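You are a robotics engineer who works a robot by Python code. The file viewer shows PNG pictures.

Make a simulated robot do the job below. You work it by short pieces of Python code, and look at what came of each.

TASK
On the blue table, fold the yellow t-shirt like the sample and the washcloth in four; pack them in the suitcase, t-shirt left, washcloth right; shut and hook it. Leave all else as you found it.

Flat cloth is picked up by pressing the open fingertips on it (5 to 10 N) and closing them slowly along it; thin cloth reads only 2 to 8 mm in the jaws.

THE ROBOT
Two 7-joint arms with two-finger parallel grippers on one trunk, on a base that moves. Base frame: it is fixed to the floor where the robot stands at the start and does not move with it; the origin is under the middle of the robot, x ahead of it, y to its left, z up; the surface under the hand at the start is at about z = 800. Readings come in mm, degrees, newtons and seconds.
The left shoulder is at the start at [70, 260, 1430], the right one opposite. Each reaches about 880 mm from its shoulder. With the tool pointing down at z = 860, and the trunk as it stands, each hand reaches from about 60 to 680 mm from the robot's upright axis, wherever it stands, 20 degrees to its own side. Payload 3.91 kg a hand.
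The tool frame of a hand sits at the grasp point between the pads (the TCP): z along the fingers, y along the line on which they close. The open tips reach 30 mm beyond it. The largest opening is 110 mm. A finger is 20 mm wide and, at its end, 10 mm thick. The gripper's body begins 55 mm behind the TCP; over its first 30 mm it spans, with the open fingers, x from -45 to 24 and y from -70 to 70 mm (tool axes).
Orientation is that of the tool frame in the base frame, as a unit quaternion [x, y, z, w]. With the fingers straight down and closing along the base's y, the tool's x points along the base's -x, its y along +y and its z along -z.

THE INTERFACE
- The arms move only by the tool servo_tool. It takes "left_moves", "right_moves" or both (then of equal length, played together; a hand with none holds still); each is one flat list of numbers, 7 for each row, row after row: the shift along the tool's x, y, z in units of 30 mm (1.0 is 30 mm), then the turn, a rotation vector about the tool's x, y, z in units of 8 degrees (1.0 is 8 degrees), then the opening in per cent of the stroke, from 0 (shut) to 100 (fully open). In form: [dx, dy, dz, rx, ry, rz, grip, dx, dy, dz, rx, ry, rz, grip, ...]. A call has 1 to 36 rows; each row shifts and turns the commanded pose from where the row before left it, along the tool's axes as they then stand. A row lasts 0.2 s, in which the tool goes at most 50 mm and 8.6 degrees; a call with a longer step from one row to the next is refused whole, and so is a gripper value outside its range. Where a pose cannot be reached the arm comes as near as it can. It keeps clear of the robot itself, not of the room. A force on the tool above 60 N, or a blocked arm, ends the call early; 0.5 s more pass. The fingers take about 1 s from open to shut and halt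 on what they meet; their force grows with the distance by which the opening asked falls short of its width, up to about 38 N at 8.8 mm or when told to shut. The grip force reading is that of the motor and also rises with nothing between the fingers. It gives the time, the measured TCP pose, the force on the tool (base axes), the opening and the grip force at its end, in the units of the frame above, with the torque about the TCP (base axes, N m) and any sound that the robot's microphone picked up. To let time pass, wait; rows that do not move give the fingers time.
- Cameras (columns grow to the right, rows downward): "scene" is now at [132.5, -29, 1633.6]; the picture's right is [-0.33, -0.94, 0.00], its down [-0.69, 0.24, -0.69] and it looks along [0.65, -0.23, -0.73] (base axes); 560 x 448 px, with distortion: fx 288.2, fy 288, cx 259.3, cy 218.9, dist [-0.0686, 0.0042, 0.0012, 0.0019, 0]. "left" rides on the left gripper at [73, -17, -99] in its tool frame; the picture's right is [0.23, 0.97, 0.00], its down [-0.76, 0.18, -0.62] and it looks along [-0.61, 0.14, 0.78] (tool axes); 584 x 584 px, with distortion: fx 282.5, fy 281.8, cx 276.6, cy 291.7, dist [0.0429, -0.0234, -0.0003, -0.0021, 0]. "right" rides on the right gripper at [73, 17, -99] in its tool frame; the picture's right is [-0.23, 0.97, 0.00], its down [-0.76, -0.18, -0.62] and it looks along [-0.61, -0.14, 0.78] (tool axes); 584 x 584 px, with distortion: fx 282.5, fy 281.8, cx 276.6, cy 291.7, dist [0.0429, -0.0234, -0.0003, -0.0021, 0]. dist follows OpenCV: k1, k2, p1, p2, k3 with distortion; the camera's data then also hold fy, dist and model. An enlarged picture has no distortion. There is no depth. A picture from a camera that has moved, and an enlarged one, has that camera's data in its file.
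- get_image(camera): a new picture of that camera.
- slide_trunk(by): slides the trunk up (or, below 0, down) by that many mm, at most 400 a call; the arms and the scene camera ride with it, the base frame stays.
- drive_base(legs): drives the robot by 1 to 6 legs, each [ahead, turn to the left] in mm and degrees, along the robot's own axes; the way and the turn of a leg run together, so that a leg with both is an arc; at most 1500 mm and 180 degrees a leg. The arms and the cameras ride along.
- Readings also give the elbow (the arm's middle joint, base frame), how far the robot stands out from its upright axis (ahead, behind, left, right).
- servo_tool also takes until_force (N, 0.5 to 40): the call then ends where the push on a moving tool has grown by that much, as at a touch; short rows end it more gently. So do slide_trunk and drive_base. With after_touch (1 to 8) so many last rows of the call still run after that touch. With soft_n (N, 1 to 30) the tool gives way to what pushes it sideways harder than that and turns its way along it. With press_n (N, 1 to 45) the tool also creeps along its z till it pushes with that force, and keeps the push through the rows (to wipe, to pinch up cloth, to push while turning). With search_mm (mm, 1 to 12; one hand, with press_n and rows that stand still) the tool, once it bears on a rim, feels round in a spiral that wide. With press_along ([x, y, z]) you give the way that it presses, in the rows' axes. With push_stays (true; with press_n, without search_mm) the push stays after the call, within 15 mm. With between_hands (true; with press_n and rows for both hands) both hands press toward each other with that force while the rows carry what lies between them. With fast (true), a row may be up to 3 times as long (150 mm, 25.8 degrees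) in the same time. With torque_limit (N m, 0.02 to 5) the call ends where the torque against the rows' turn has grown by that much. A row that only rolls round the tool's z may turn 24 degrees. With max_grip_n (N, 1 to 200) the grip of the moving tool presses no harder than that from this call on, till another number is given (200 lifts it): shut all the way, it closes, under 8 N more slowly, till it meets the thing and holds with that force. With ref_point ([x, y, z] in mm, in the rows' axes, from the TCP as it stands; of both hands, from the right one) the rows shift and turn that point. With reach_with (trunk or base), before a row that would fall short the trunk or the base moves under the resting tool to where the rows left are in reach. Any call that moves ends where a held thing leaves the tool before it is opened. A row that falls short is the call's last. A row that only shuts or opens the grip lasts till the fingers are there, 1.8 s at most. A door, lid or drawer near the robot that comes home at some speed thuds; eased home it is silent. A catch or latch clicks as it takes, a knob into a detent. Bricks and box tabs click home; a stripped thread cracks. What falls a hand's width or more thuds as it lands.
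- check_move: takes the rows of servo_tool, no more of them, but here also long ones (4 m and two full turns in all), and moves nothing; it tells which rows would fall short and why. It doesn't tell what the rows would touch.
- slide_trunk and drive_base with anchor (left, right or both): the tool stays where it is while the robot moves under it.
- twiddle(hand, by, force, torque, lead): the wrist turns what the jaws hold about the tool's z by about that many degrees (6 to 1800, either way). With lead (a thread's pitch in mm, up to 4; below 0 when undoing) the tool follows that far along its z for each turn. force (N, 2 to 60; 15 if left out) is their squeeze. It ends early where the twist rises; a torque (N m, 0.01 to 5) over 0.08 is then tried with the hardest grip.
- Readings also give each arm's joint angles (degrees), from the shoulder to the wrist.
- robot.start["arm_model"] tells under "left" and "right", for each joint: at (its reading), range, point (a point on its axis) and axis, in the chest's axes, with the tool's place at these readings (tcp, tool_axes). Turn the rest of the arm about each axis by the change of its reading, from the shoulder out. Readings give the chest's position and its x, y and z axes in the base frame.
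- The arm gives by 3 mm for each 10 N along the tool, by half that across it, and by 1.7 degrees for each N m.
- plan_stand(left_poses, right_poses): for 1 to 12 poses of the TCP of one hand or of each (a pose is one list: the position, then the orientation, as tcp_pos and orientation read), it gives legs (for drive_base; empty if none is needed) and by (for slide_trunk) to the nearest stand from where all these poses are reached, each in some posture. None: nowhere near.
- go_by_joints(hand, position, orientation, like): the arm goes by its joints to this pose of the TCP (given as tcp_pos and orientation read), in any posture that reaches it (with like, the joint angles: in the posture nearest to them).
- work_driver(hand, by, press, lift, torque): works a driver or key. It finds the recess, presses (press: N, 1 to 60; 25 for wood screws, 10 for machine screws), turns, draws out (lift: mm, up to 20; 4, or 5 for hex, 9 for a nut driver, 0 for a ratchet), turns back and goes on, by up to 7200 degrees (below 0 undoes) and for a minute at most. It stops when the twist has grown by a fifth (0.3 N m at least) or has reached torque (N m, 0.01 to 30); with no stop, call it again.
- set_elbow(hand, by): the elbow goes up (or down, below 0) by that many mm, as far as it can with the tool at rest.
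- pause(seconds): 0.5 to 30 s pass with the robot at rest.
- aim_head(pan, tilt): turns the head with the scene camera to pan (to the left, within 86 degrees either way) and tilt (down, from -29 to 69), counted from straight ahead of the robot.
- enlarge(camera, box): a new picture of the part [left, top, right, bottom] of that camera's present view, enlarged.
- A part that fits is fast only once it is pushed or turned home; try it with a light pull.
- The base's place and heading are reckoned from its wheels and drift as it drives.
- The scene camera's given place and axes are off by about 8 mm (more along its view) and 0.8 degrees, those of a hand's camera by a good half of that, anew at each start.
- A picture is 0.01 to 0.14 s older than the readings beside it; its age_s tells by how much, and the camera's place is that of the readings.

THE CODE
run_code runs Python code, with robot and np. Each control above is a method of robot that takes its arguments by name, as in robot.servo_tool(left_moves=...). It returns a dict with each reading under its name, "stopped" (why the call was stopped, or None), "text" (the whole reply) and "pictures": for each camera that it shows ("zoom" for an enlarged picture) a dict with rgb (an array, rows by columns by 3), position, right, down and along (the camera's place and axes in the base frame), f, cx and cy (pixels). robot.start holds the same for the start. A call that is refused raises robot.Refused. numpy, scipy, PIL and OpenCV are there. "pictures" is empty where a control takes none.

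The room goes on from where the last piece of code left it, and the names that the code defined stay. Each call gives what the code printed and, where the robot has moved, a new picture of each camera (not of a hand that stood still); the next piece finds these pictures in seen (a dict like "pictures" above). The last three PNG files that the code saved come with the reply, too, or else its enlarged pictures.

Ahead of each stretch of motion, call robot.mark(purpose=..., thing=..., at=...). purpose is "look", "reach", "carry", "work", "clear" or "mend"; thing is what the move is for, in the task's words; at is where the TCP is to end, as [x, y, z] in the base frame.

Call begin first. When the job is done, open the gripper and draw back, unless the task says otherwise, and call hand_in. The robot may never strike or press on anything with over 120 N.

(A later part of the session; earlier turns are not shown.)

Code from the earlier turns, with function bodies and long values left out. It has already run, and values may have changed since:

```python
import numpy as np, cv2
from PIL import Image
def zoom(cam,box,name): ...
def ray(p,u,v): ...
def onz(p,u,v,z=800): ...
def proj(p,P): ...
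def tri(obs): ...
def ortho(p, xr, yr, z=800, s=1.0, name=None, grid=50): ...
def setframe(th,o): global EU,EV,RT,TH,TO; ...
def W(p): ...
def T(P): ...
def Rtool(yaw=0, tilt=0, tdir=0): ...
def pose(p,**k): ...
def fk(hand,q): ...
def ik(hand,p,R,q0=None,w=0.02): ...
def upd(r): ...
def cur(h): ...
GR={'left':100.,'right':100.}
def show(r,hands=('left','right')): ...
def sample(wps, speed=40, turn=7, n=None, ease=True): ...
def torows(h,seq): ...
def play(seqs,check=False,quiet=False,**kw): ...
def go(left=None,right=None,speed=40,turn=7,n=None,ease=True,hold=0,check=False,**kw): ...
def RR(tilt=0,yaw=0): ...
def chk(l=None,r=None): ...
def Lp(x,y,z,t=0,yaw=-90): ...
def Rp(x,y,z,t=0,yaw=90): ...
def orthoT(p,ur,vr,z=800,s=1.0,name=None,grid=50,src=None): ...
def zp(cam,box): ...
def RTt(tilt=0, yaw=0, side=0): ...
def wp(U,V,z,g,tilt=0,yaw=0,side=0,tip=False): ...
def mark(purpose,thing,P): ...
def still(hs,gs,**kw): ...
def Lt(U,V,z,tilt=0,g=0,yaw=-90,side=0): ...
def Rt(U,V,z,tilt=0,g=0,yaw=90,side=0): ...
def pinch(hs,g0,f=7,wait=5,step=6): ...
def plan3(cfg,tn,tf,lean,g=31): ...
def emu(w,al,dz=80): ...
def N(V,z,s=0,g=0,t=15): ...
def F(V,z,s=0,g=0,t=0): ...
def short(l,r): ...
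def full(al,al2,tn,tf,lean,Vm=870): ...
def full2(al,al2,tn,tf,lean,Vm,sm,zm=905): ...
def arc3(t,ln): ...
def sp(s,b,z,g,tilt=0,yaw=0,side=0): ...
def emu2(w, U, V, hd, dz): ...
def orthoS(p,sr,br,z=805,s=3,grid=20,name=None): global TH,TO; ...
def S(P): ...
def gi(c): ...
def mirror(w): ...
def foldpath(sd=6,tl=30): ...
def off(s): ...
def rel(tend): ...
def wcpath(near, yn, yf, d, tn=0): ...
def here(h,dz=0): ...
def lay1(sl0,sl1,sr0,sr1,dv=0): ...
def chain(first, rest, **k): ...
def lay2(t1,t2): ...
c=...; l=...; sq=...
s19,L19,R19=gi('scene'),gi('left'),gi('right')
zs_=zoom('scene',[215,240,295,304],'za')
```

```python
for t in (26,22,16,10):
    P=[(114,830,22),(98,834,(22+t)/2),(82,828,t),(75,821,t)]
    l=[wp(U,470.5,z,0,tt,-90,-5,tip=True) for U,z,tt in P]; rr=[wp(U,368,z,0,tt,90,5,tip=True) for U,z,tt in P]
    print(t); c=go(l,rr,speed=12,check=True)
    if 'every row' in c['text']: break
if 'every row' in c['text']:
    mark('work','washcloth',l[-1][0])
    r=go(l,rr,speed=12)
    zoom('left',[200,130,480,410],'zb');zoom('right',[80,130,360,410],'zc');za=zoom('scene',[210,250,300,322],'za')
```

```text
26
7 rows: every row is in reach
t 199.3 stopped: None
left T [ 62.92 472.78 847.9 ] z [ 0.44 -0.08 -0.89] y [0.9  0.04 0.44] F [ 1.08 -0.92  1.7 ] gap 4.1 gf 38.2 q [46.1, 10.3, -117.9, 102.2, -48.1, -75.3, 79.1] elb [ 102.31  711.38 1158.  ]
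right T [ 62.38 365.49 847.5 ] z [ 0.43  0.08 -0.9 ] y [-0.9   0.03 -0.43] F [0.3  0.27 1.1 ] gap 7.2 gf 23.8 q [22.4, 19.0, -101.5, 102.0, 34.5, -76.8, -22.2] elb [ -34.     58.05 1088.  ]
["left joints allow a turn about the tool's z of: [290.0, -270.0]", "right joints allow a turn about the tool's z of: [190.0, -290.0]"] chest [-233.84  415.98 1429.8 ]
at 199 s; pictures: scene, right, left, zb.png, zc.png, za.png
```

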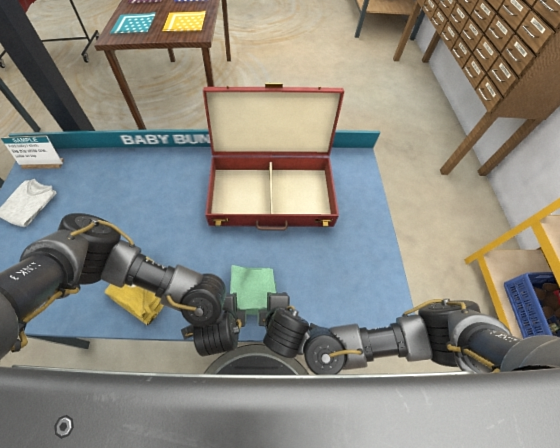

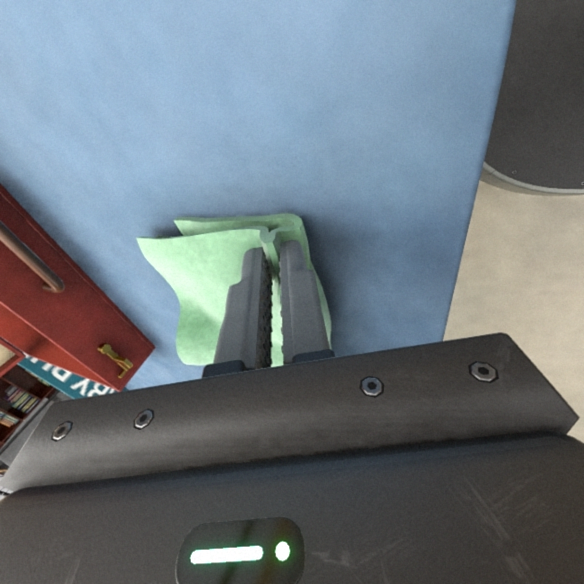

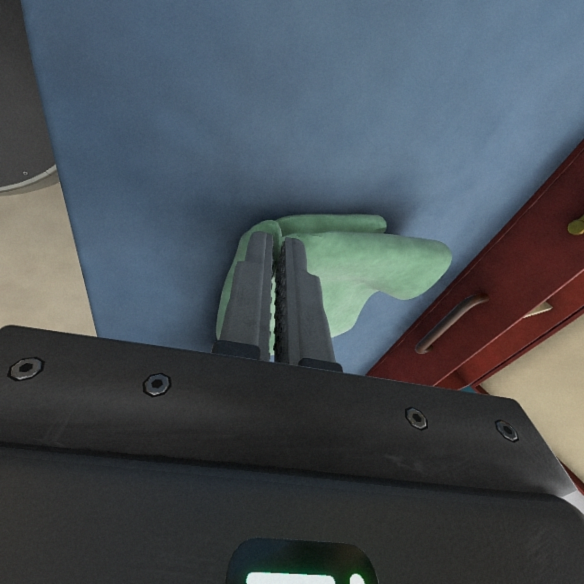

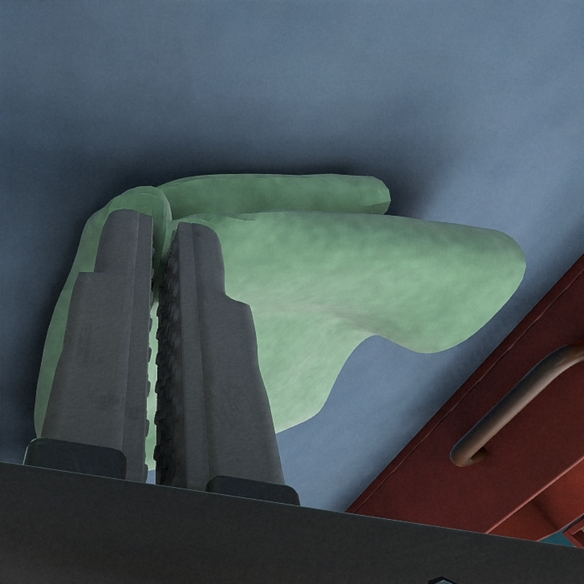

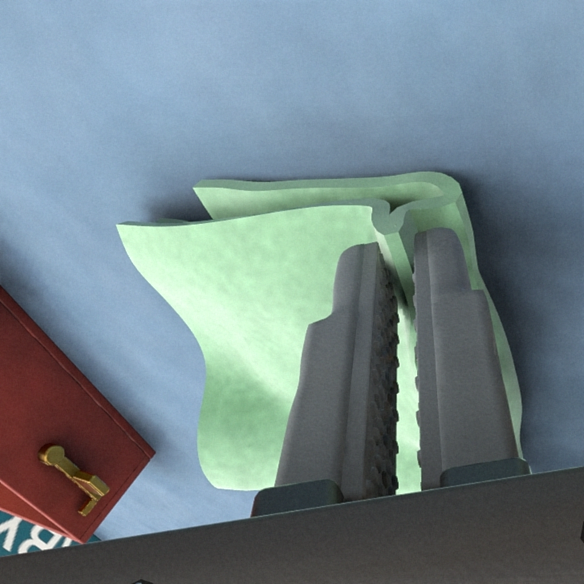

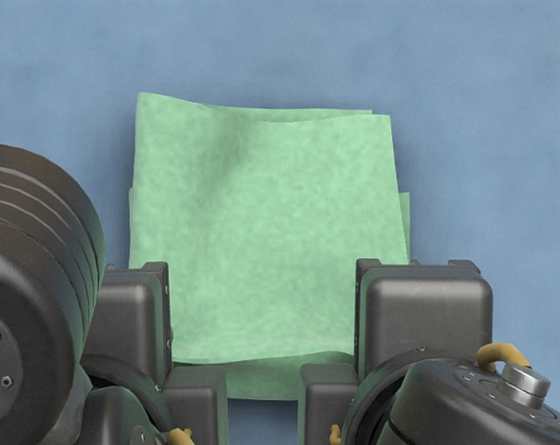

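```python
for t in (30,24,18):
    P=[(85,850,26),(130,905,(26+t)/2),(175,945,t)]
    l=[wp(U,470.5,z,0,tt,-90,-5,tip=True) for U,z,tt in P]; rr=[wp(U,368,z,0,tt,90,5,tip=True) for U,z,tt in P]
    print(t); c=go(l,rr,speed=28,check=True)
    if 'every row' in c['text']: break
if 'every row' in c['text']:
    mark('mend','washcloth',l[-1][0])
    r=go(l,rr,speed=28)
    zoom('left',[130,90,480,440],'zb');zoom('right',[80,90,430,440],'zc');za=zoom('scene',[200,200,310,288],'za')
```

```text
30
8 rows: every row is in reach
t 201.2 stopped: None
left T [159.94 472.23 969.9 ] z [ 0.5  -0.07 -0.87] y [0.87 0.04 0.49] F [ 0.83 -0.33  0.  ] gap 4.1 gf 37.8 q [9.9, 8.4, -38.8, 114.4, -68.4, -93.4, 20.1] elb [ -70.59  710.62 1062.  ]
right T [159.39 364.8  970.6 ] z [ 0.5   0.08 -0.86] y [-0.86  0.05 -0.5 ] F [-0.08 -0.21 -0.2 ] gap 7.1 gf 23.4 q [31.8, 19.2, -92.1, 114.7, 40.1, -91.0, -36.0] elb [  23.37   56.59 1117.  ]
["left joints allow a turn about the tool's z of: [200.0, -220.0]", "right joints allow a turn about the tool's z of: [230.0, -200.0]"] chest [-233.56  415.96 1429.5 ]
at 202 s; pictures: scene, right, left, zb.png, zc.png, za.png
```

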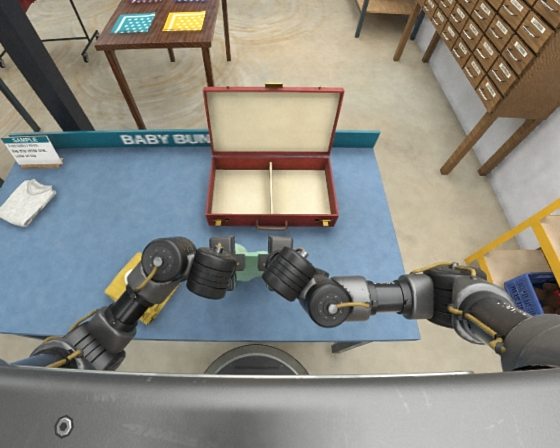

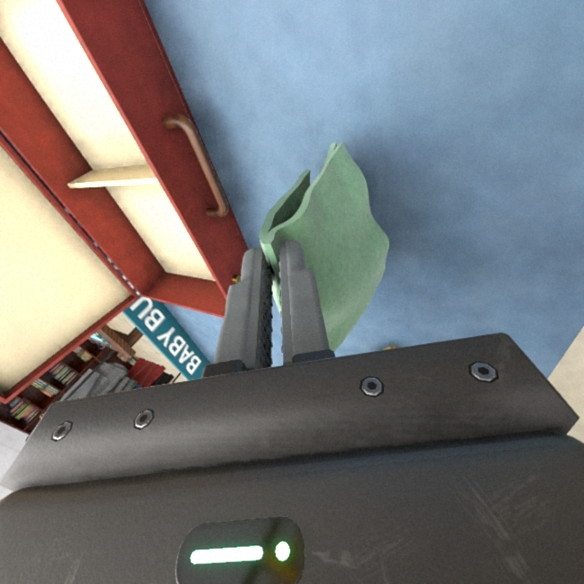

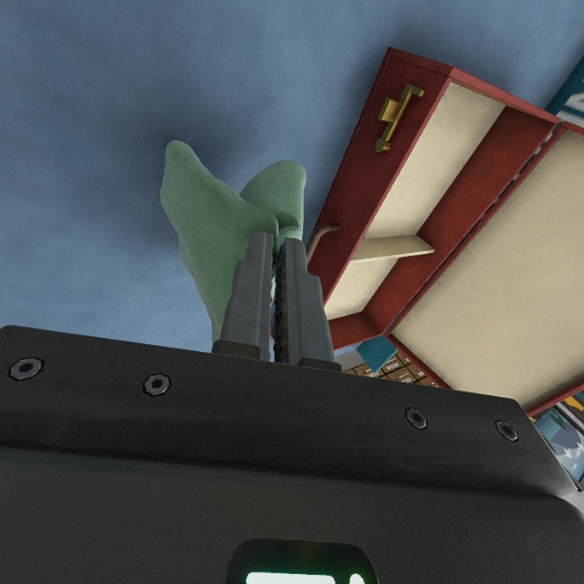

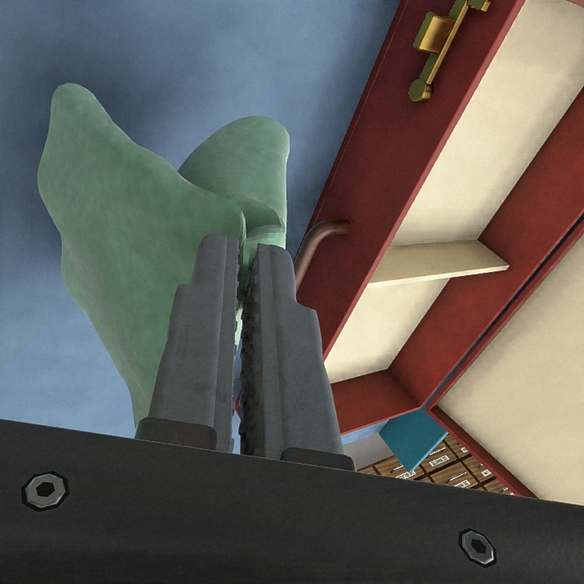

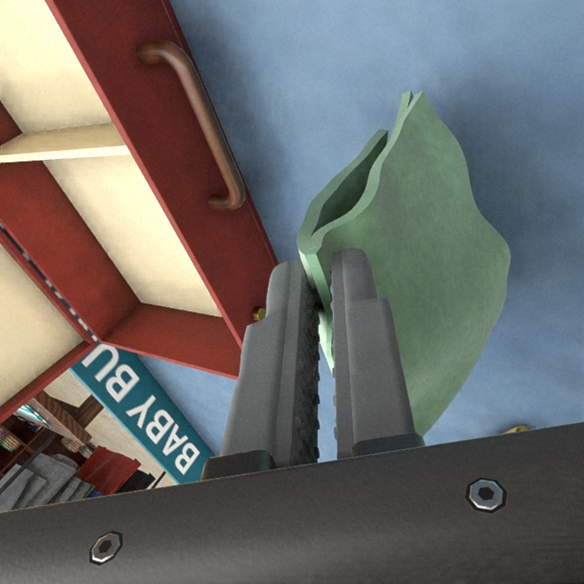

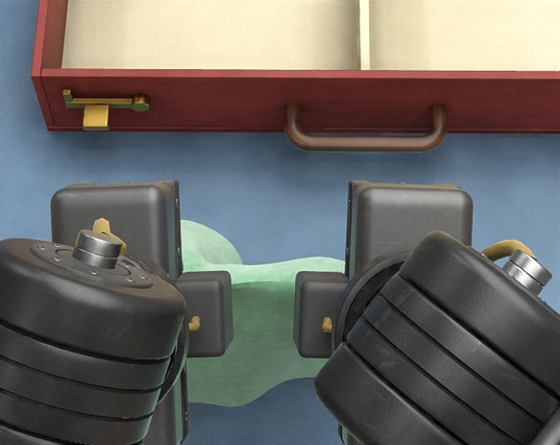

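```python
def lay3(tt,te,du=0,sd=5):
    P=[(215,945,(30+tt)/2),(232,940,tt),(208,912,tt),(172,886,tt),(137,862,(2*tt+te)/3),(108,842,(tt+2*te)/3),(92,832,te)]
    return [wp(U+du,470.5,z,0,t,-90,-sd,tip=True) for U,z,t in P],[wp(U+du,368,z,0,t,90,sd,tip=True) for U,z,t in P]
for back in (0,60,120):
    for tt,te in [(58,42),(50,38)]:
        l,rr=lay3(tt,te,back); print(back,tt,te); c=go(l,rr,speed=20,turn=5,check=True)
```

```text
0 58 42
16 rows: every row is in reach
0 50 38
15 rows: every row is in reach
60 58 42
18 rows: every row is in reach
60 50 38
17 rows: every row is in reach
120 58 42
21 rows: every row is in reach
120 50 38
20 rows: every row is in reach
at 203 s; pictures: scene
```

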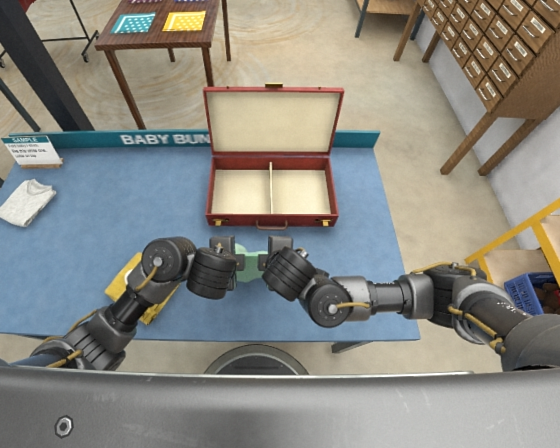

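```python
l,rr=lay3(58,42,0)
mark('work','washcloth',l[-1][0])
r=go(l[:4],rr[:4],speed=20,turn=6)
zoom('left',[130,60,480,410],'zb');zoom('right',[80,60,430,410],'zc');za=zoom('scene',[200,200,310,288],'za')
```

```text
t 205.7 stopped: None
left T [147.01 471.61 901.7 ] z [ 0.85 -0.04 -0.53] y [0.53 0.08 0.85] F [ 0.42 -0.03  1.  ] gap 3.7 gf 38.2 q [49.7, 3.7, -125.0, 96.8, -54.1, -102.3, 93.5] elb [ 117.49  670.07 1170.  ]
right T [146.1  366.39 901.9 ] z [ 0.85  0.05 -0.53] y [-0.53  0.07 -0.85] F [ 0.68 -0.47  0.  ] gap 6.8 gf 22.1 q [58.8, -3.3, -147.8, 99.0, 1.7, -98.5, 59.7] elb [ 141.2   189.02 1211.  ]
["left joints allow a turn about the tool's z of: [70.0, -110.0]", "right joints allow a turn about the tool's z of: [110.0, -280.0]"] chest [-233.7   415.97 1429.1 ]
at 206 s; pictures: scene, right, left, zb.png, zc.png, za.png
```

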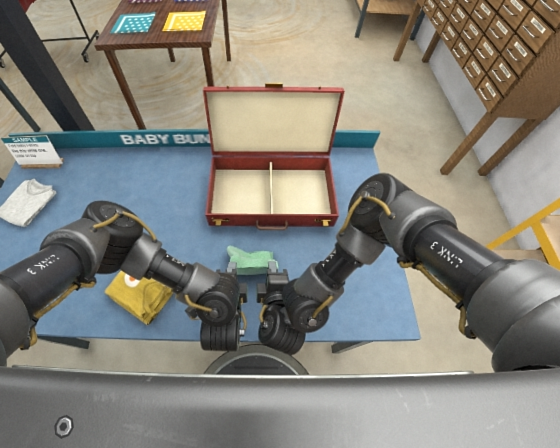

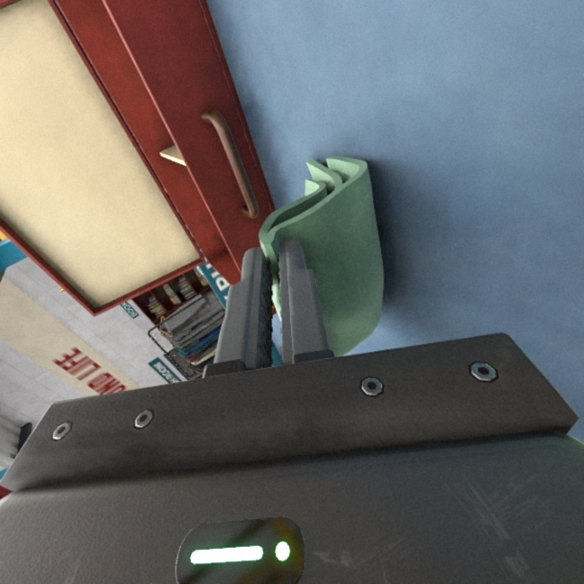

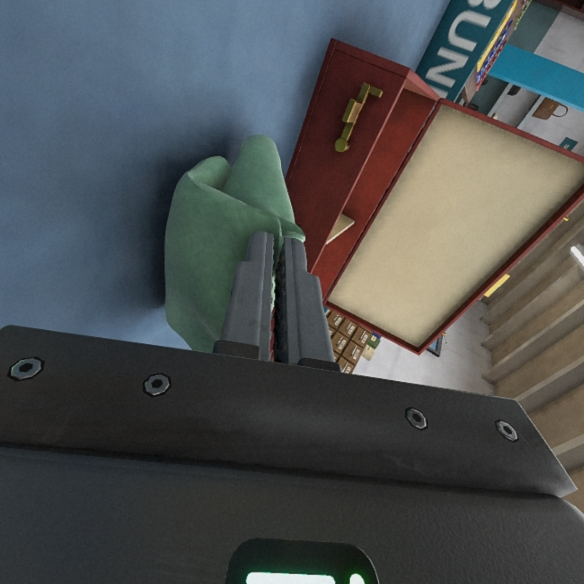

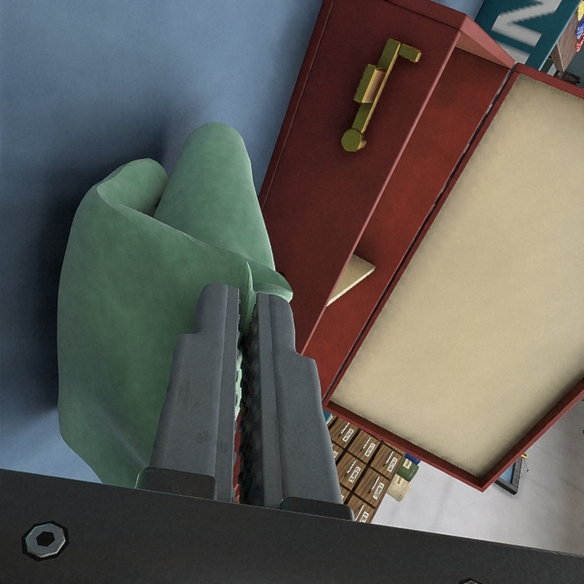

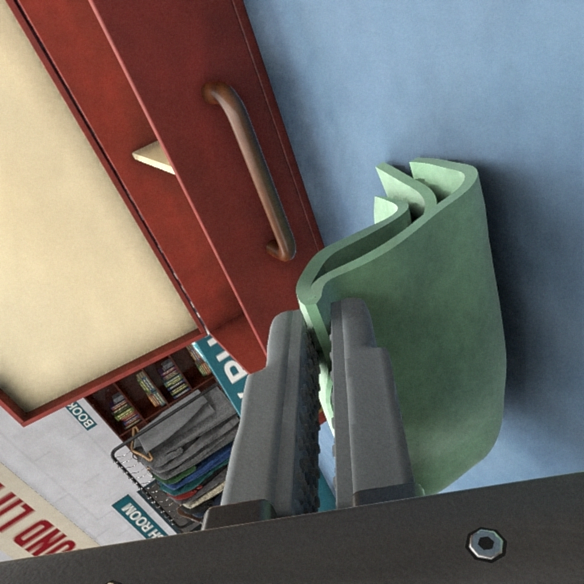

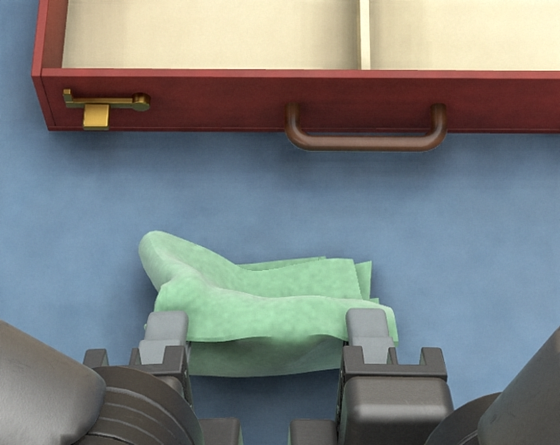

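```python
def side(p,V,ur,zr,s=3,grid=20):
    us=np.arange(ur[0],ur[1],1/s); zs=np.arange(zr[1],zr[0],-1/s)
    Z,U=np.meshgrid(zs,us,indexing='ij')
    uv=proj(p,W(np.stack([U,np.full_like(U,V),Z],-1))).astype(np.float32)
    im=cv2.remap(np.ascontiguousarray(p['rgb']),uv[...,0],uv[...,1],cv2.INTER_CUBIC); ov=im.copy()
    gu=np.arange(np.ceil(ur[0]/grid)*grid,ur[1],grid);gz=np.arange(np.ceil(zr[0]/grid)*grid,zr[1],grid)
    for u in gu: c=int((u-ur[0])*s); cv2.line(ov,(c,0),(c,im.shape[0]),(0,0,0),1)
    for z in gz: rr_=int((zr[1]-z)*s); cv2.line(ov,(0,rr_),(im.shape[1],rr_),(0,0,0),1)
    im=cv2.addWeighted(im,.75,ov,.25,0)
    for u in gu: cv2.putText(im,str(int(u)),(int((u-ur[0])*s)+2,12),0,0.42,(255,0,0),1)
    for z in gz: cv2.putText(im,str(int(z)),(2,int((zr[1]-z)*s)-2),0,0.42,(255,0,0),1)
    return im
def sides(ur,zr,vl=483,vr=355):
    a=zp('left',[100,60,520,480]);b=zp('right',[40,60,460,480])
    Image.fromarray(np.hstack([side(a,vl,ur,zr),side(b,vr,ur,zr)])).save('o4.png')
sides((100,290),(780,920))
```

```text
at 206 s; pictures: o4.png
```

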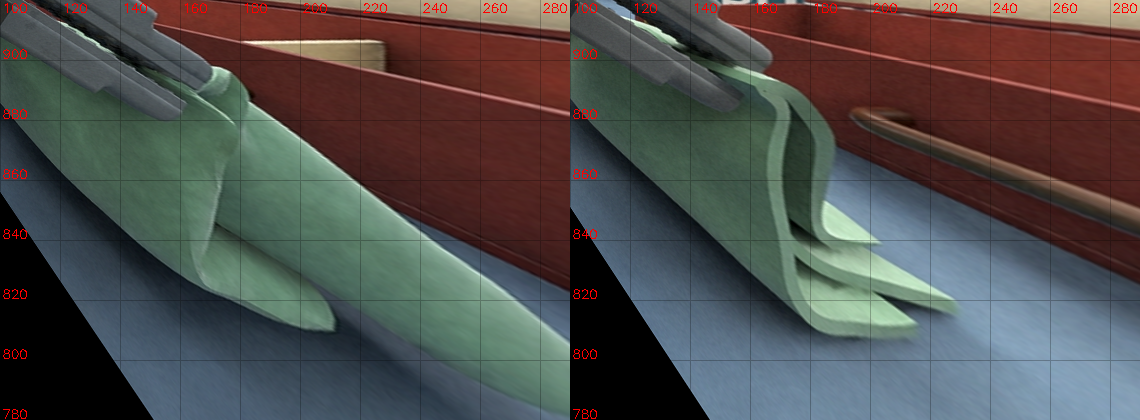

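```python
for t in (58,55,50,45):
    P=[(140,866,(58+t)/2),(112,851,t),(95,845,t)]
    l=[wp(U,470.5,z,0,tt,-90,-5,tip=True) for U,z,tt in P]; rr=[wp(U,368,z,0,tt,90,5,tip=True) for U,z,tt in P]
    print(t); c=go(l,rr,speed=25,check=True)
    if 'every row' in c['text']: break
if 'every row' in c['text']:
    mark('work','washcloth',l[-1][0])
    r=go(l,rr,speed=25)
    za=zoom('scene',[200,230,310,318],'za'); sides((40,230),(780,900))
```

```text
58
6 rows: every row is in reach
t 207.4 stopped: None
left T [ 69.31 471.9  861.5 ] z [ 0.85 -0.05 -0.53] y [0.53 0.07 0.84] F [ 0.99 -0.06  0.3 ] gap 3.7 gf 37.7 q [40.4, 0.4, -130.3, 91.8, -53.4, -108.8, 97.9] elb [  68.87  651.08 1128.  ]
right T [ 70.04 366.79 861.  ] z [ 0.85  0.05 -0.52] y [-0.53  0.07 -0.85] F [ 0.45 -0.81  0.  ] gap 6.8 gf 22.0 q [47.7, -5.9, -147.7, 93.9, -14.3, -104.5, 74.6] elb [  92.66  206.15 1158.  ]
["left joints allow a turn about the tool's z of: [60.0, -90.0]", "right joints allow a turn about the tool's z of: [90.0, -60.0]"] chest [-233.76  416.19 1429.3 ]
at 207 s; pictures: scene, right, left, za.png, o4.png
```

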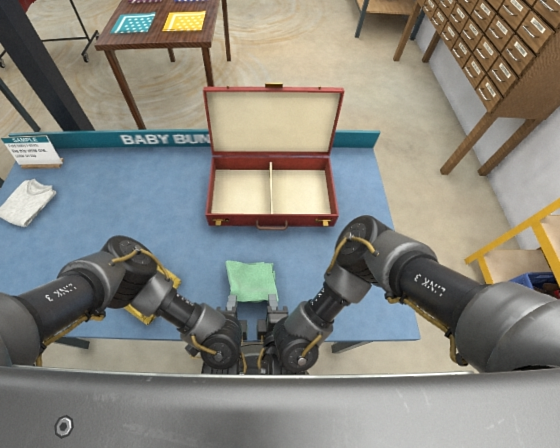

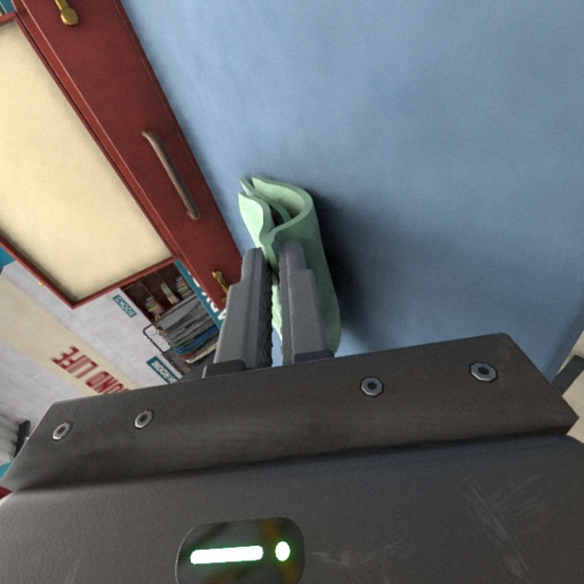

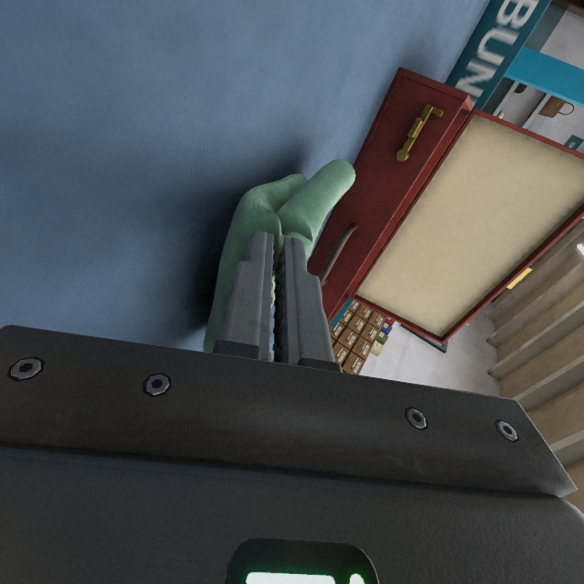

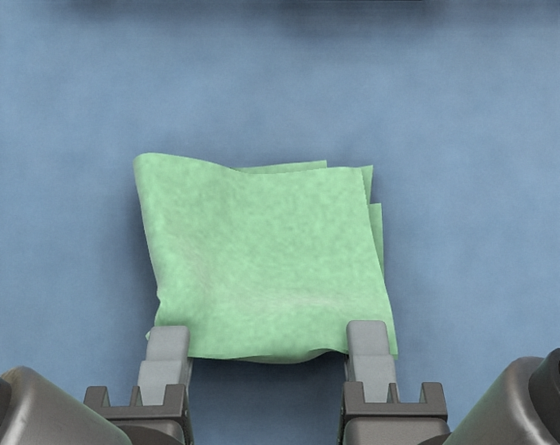

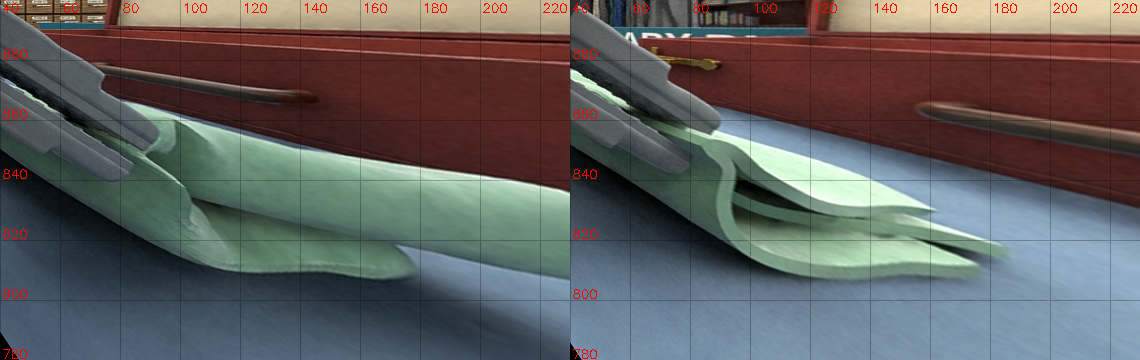

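```python
for t in (55,48,42):
    P=[(91,843,57,14),(82,841,(57+t)/2,22),(68,840,t,24),(54,842,t-6,24),(46,856,t-13,30),(46,878,t-20,36),(52,897,t-27,40)]
    sq={'left':[wp(U,472+3*i,z,g,tt,-90,-5,tip=True) for i,(U,z,tt,g) in enumerate(P)],'right':[wp(U,367-3*i,z,g,tt,90,5,tip=True) for i,(U,z,tt,g) in enumerate(P)]}
    print(t); c=play(sq,check=True)
    if 'every row' in c['text']: break
if 'every row' in c['text']:
    mark('clear','washcloth',sq['left'][-1][0])
    r=play(sq)
    zoom('left',[230,120,510,400],'zb');zoom('right',[60,120,340,400],'zc');za=zoom('scene',[200,240,310,328],'za')
```

```text
55
7 rows: every row is in reach
t 210.2 stopped: None
left T [ 36.93 491.44 923.4 ] z [ 0.48 -0.07 -0.88] y [0.88 0.04 0.47] F [ 0.33 -0.37  0.3 ] gap 44.3 gf 0.0 q [23.3, 23.5, -85.8, 120.9, -45.8, -94.6, 44.6] elb [ -14.34  796.44 1100.  ]
right T [ 36.94 346.85 924.1 ] z [ 0.47  0.07 -0.88] y [-0.88  0.04 -0.46] F [ 0.52 -0.74  0.1 ] gap 43.8 gf 0.0 q [29.2, 22.9, -96.2, 120.5, -24.8, -93.3, 32.1] elb [   4.15   33.04 1113.  ]
["left joints allow a turn about the tool's z of: [220.0, -140.0]", "right joints allow a turn about the tool's z of: [160.0, -220.0]"] chest [-233.69  416.11 1429.  ]
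at 210 s; pictures: scene, right, left, zb.png, zc.png, za.png
```

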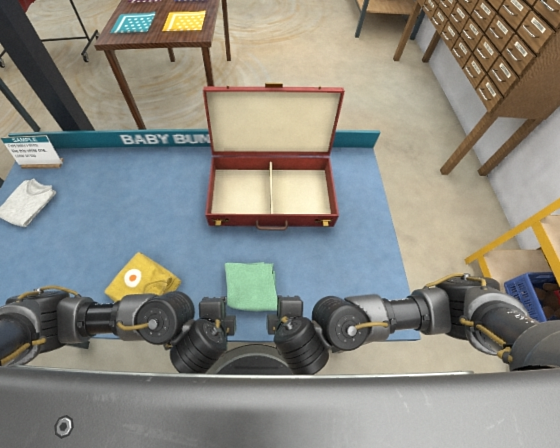

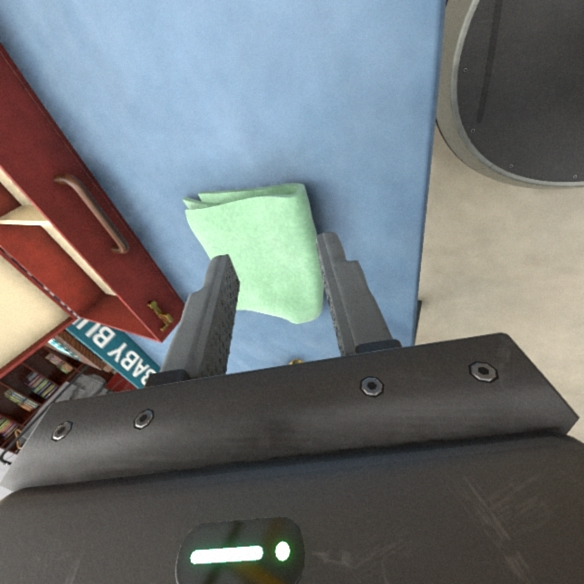

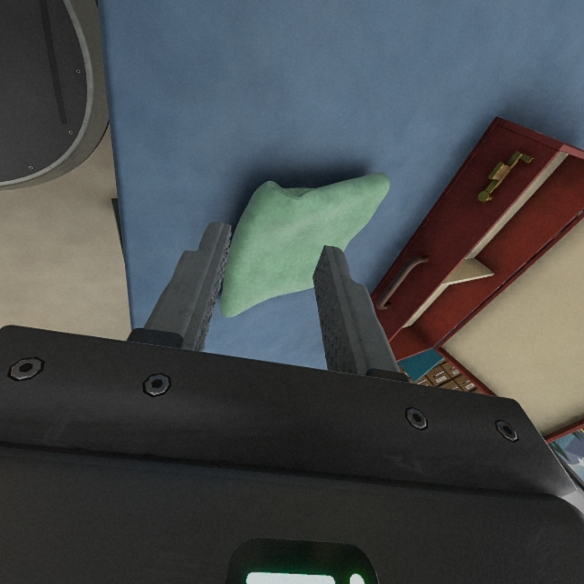

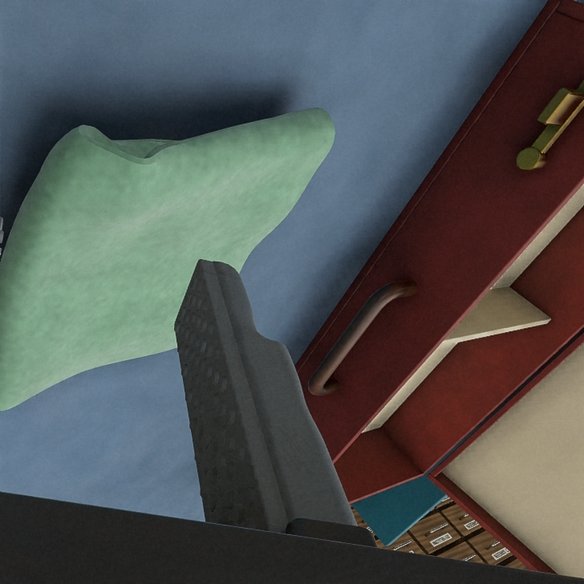

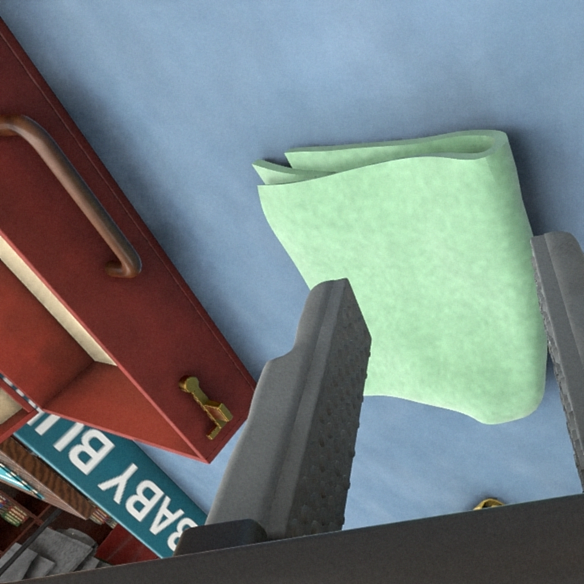

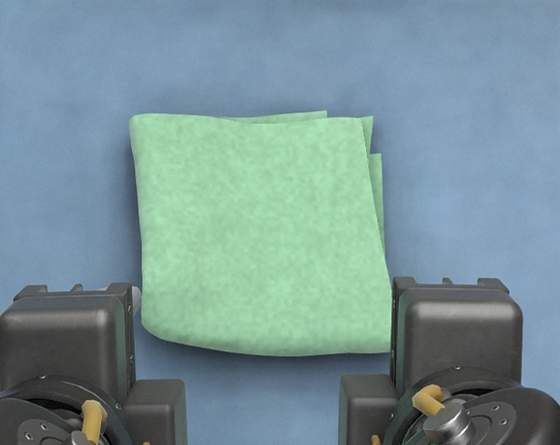

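```python
s20,L20,R20=gi('scene'),gi('left'),gi('right')
zA=zoom('scene',[195,75,355,235],'za'); zB=zoom('left',[360,100,584,400],'zb'); zC=zoom('right',[0,40,200,360],'zc')
print(zA['rgb'].shape,zB['rgb'].shape,zC['rgb'].shape)
```

```text
(445, 560, 3) (584, 584, 3) (584, 584, 3)
at 210 s; pictures: za.png, zb.png, zc.png
```

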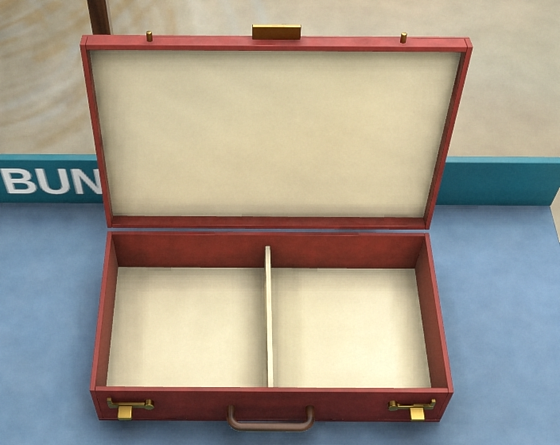

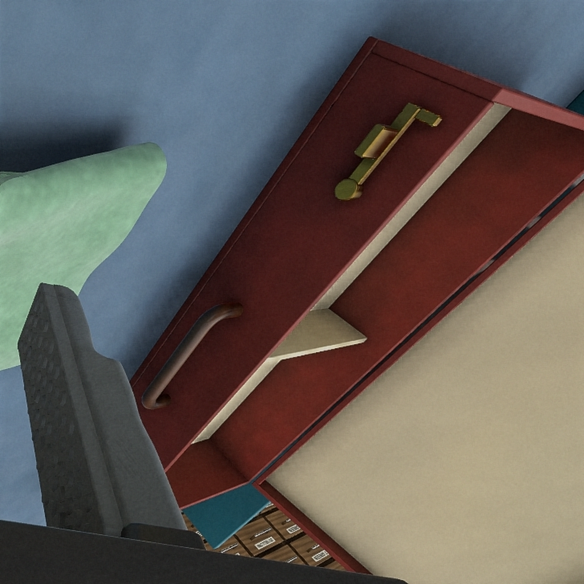

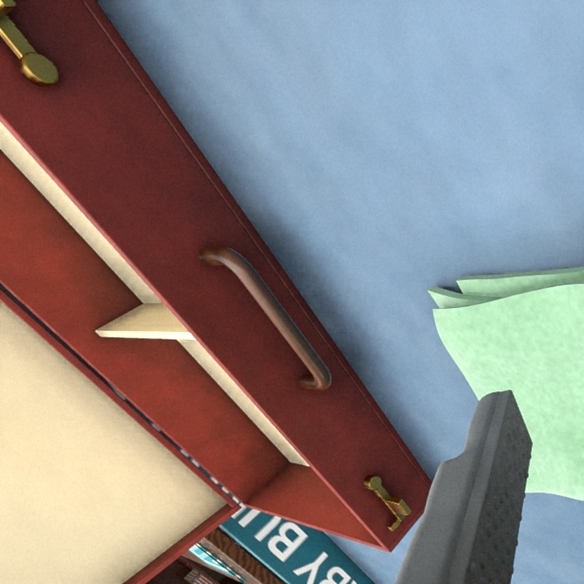

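```python
def tr(n,*o):
    X=tri(list(o)); print(n,T(X[0]),np.round(X[1],1)); return T(X[0])
tr('top front left',(zA,90,391),(zB,492,101),(zC,390,551))
tr('top front left LR',(zB,492,101),(zC,390,551))
tr('divider back top',(zA,267,246),(zB,366,340),(zC,97,334))
tr('divider back top LR',(zB,366,340),(zC,97,334))
tr('hookL pivot',(zA,149,406),(zB,345,190),(zC,372,484))
tr('hookL pivot LR',(zB,345,190),(zC,372,484))
tr('hookR pivot',(zA,393,407),(zC,40,69))
print('L bottom corner',T(onz(zB,370,37,800)))
for n,(u,v,z) in dict(fl=(90,391,868),fr=(454,393,868),bl=(107,229,868),br=(430,233,868),bfl=(99,421,800),bfr=(441,422,800),ibl=(118,266,806),ibr=(415,268,806),divf=(270,387,860)).items(): print(n,T(onz(zA,u,v,z)))
zq=zp('scene',[90,240,300,340]); orthoT(zq,(-10,260),(320,880),z=818,s=2,grid=20,name='o4');
tr('wc top',(zq,*proj(zq,W([180,483,835]))),(L20,388,180))
```

```text
top front left [330.6  562.75 876.67] [5.8 3.7 2.5]
top front left LR [330.03 559.11 876.92] [0.2 0.2]
divider back top [549.75 364.84 860.04] [1.6 0.9 2. ]
divider back top LR [554.91 363.72 859.25] [0.1 0.1]
hookL pivot [324.98 502.36 852.65] [3.9 1.5 3.3]
hookL pivot LR [327.45 500.65 852.16] [1.3 1.3]
hookR pivot [316.79 231.71 855.01] [1.6 1.6]
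L bottom corner [347.6  563.77 800.  ]
fl [334.61 570.25 868.  ]
fr [326.08 166.87 868.  ]
bl [572.4  567.54 868.  ]
br [559.75 161.08 868.  ]
bfl [333.76 570.55 800.  ]
bfr [326.44 165.83 800.  ]
ibl [564.13 561.3  806.  ]
ibr [554.93 168.32 806.  ]
divf [341.65 369.92 860.  ]
wc top [188.06 493.12 829.32] [11. 11.]
at 210 s; pictures: o4.png
```

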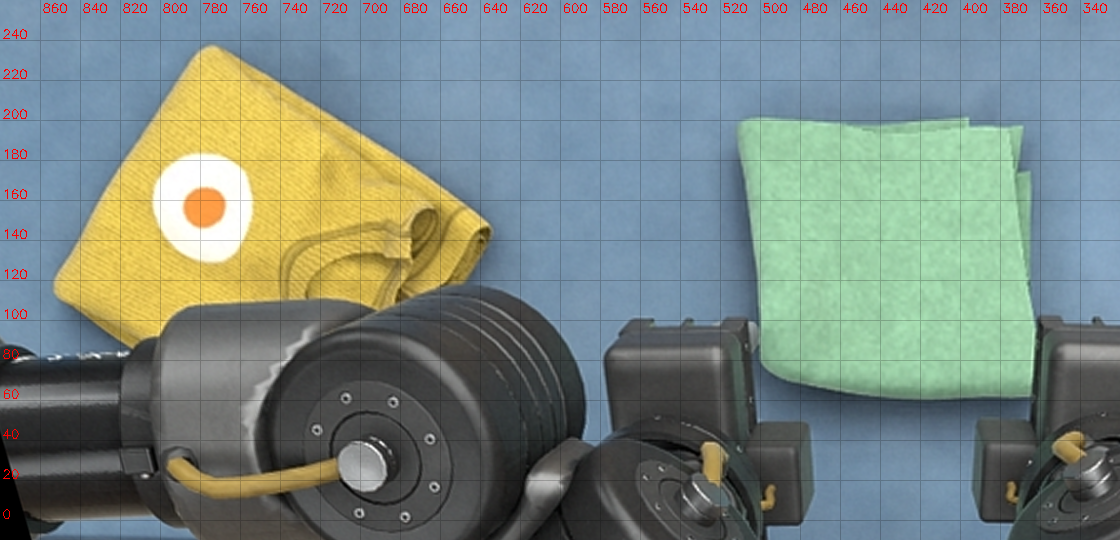

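```python
mark('reach','yellow t-shirt',W([138,740,845]))
r=upd(robot.drive_base(legs=[[105,0]])); show(r)
lw=[wp(150,600,905,60,15,-100,-3,tip=True),wp(138,740,880,73,0,-123.3,0,tip=True)]
c=go(lw,check=True)
rest=[wp(138,740,812,0,0,-123.3,tip=True),wp(145,735,900,0,0,-125,tip=True),wp(260,620,945,0,0,-150,tip=True),wp(455,459,935,0,0,-181,tip=True),wp(455,459,816,0,0,-181,tip=True)]
print(short(lw+rest,None))
```

```text
t 211.8 stopped: None
left T [141.39 489.73 923.6 ] z [ 0.47 -0.07 -0.88] y [0.88 0.04 0.47] F [ 0.63 -0.11  0.2 ] gap 44.3 gf 0.0 q [23.1, 23.6, -85.5, 121.1, -45.7, -94.8, 44.3] elb [  87.55  794.46 1100.  ]
right T [141.33 345.07 923.4 ] z [ 0.46  0.07 -0.88] y [-0.89  0.04 -0.46] F [ 0.4  -0.45  0.  ] gap 43.8 gf 0.0 q [29.3, 22.9, -96.3, 120.4, -24.8, -93.3, 32.2] elb [ 106.79   31.72 1113.  ]
[] chest [-128.17  414.41 1428.9 ]
9 rows: every row is in reach
left hand would fall short: row 5, 6 (row 5: joint 6 at its end (1 is at the shoulder); short by 37.0 mm and 5.0 degrees; another posture of the arm reaches the last pose)
at 212 s; pictures: scene, right, left
```

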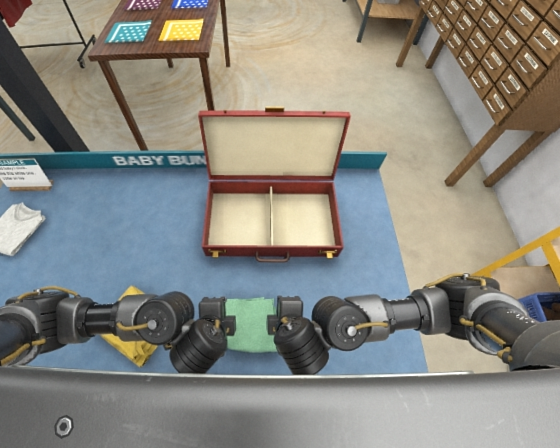

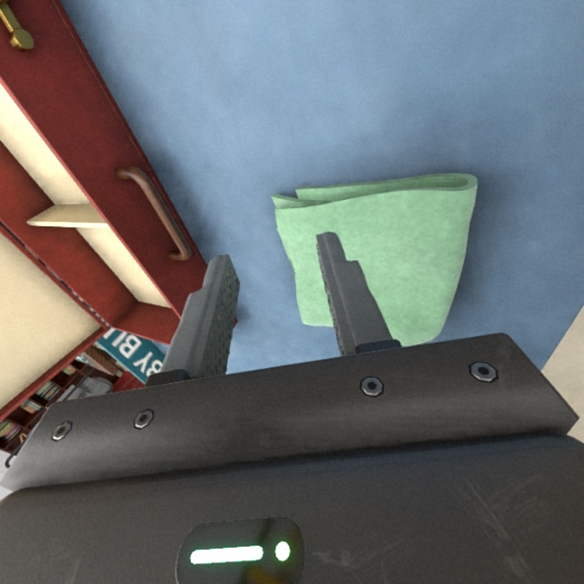

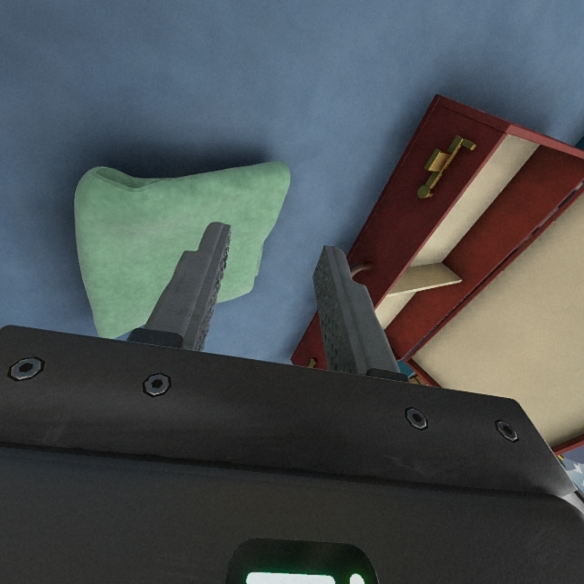

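```python
r=go(lw)
L21=gi('left'); orthoS(L21,(-20,220),(-100,110),z=825,name='o4');
for t in (8,12,16):
    rest=[wp(138,740,812,0,0,-123.3,tip=True),wp(145,735,880,0,0,-125,tip=True),wp(260,620,945,0,t,-150,tip=True),wp(455,459,935,0,t/2,-181,tip=True),wp(455,459,816,0,0,-181,tip=True)]
    print(t,short(rest,None))
```

```text
t 214.9 stopped: None
left T [138.03 740.58 909.3 ] z [ 0.01  0.   -1.  ] y [ 0.83 -0.55  0.  ] F [ 0.07  0.07 -0.2 ] gap 79.3 gf 0.1 q [-20.9, -0.4, 9.8, 122.7, 15.0, -102.0, -146.5] elb [-164.01  677.37 1065.  ]
["left joints allow a turn about the tool's z of: [30.0, -110.0]"] chest [-131.36  414.39 1429.4 ]
8 every row is in reach
12 every row is in reach
16 every row is in reach
at 215 s; pictures: scene, left, o4.png
```

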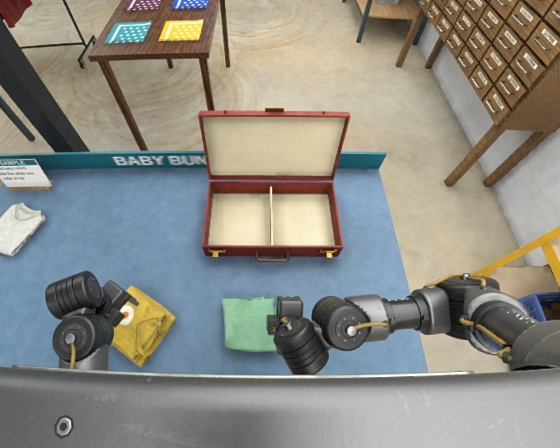

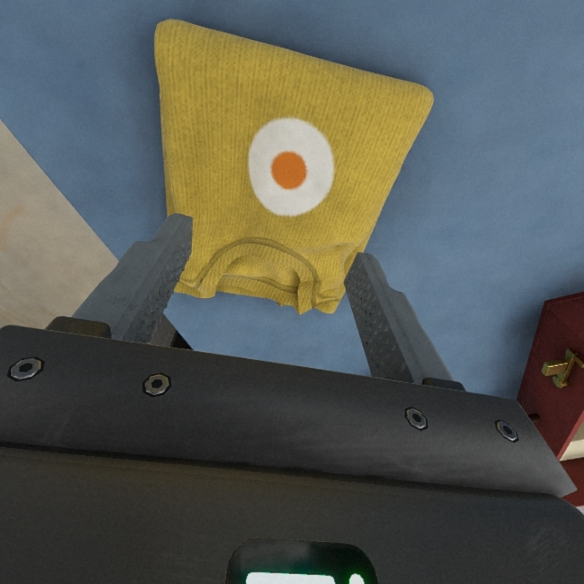

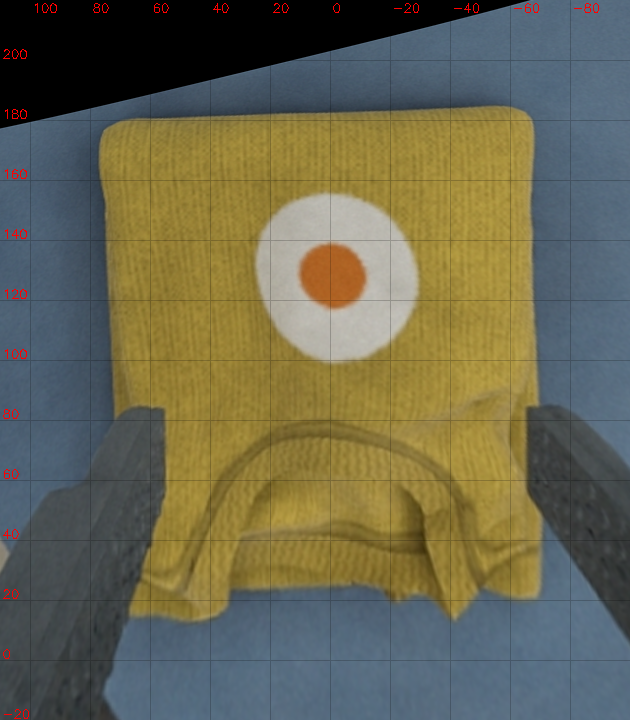

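```python
r=go([wp(137,742,819,73,0,-122.5,tip=True)],speed=20,quiet=True)
def pinch2(h,g0,f,wait,grip,step=7):
    n=int(np.ceil(g0/step)); gs=list(np.linspace(g0,0,n+1)[1:])
    rows=[[0,0,0,0,0,0,g0]]*wait+[[0.004*(-1)**i,0,0,0,0,0,g] for i,g in enumerate(gs)]+[[0,0,0,0,0,0,0]]*2
    r=upd(robot.servo_tool(**{h+'_moves':[float(x) for row in rows for x in row]},press_n=f,max_grip_n=grip))
    GR[h]=0; show(r,[h]); return r
r=pinch2('left',73,9,7,22)
za=zoom('scene',[80,270,200,366],'za')
```

```text
t 224.2 stopped: None
left T [138.02 741.64 839.1 ] z [ 0.  0. -1.] y [ 0.84 -0.54  0.  ] F [ 0.35 -0.09  9.3 ] gap 16.8 gf 20.2 q [-19.3, -5.4, 14.5, 109.4, 14.1, -89.3, -151.2] elb [-154.53  647.04 1063.  ]
["left joints allow a turn about the tool's z of: [90.0, -360.0]"] chest [-131.91  413.5  1429.5 ]
at 224 s; pictures: scene, left, za.png
```

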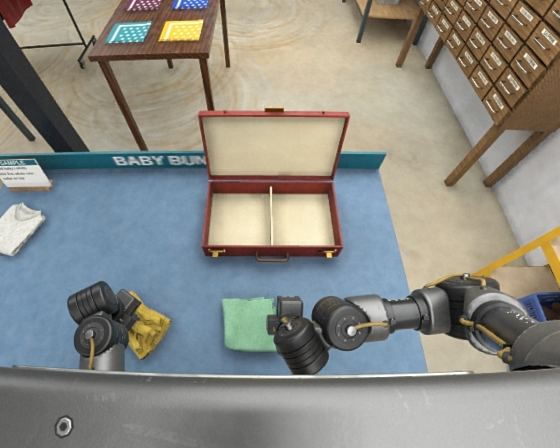

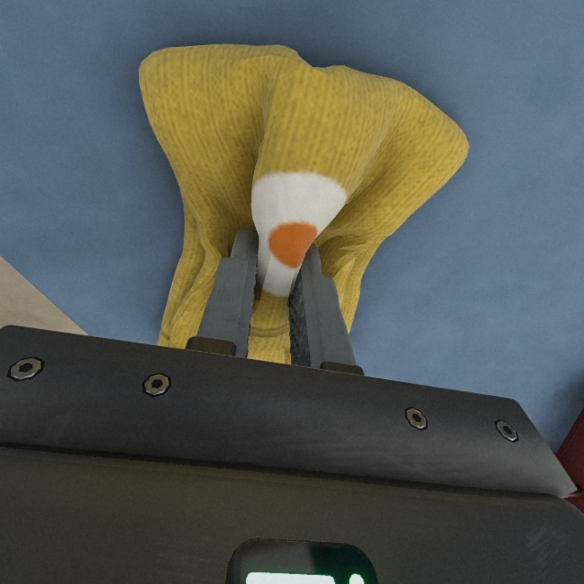

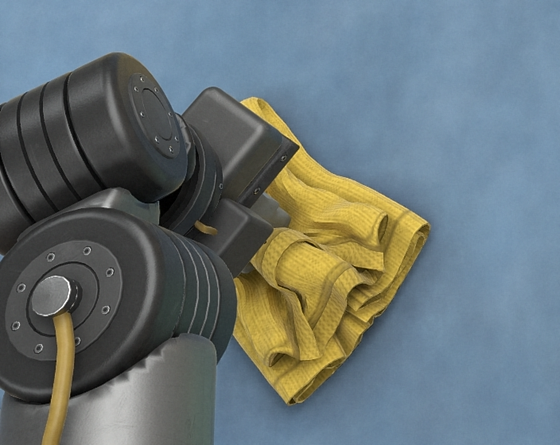

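```python
lw=[wp(140,740,850,0,0,-123,tip=True),wp(175,705,910,0,6,-132,tip=True),wp(250,625,942,0,10,-150,tip=True)]
c=go(lw,speed=28,check=True)
if 'every row' in c['text']:
    mark('carry','yellow t-shirt',W([455,459,846]))
    r=go(lw,speed=28)
    za=zoom('scene',[100,200,250,320],'za'); zb=zoom('right',[150,250,430,450],'zb')
```

```text
10 rows: every row is in reach
t 226.8 stopped: None
left T [244.66 626.09 967.7 ] z [ 0.17 -0.   -0.99] y [ 0.5  -0.86  0.09] F [-0.42  0.03 -0.5 ] gap 15.4 gf 20.4 q [-7.3, 2.6, -9.6, 123.0, -1.9, -105.7, -137.1] elb [ -74.97  685.38 1050.  ]
["left joints allow a turn about the tool's z of: [40.0, -100.0]"] chest [-131.14  414.45 1429.4 ]
at 227 s; pictures: scene, left, za.png, zb.png
```

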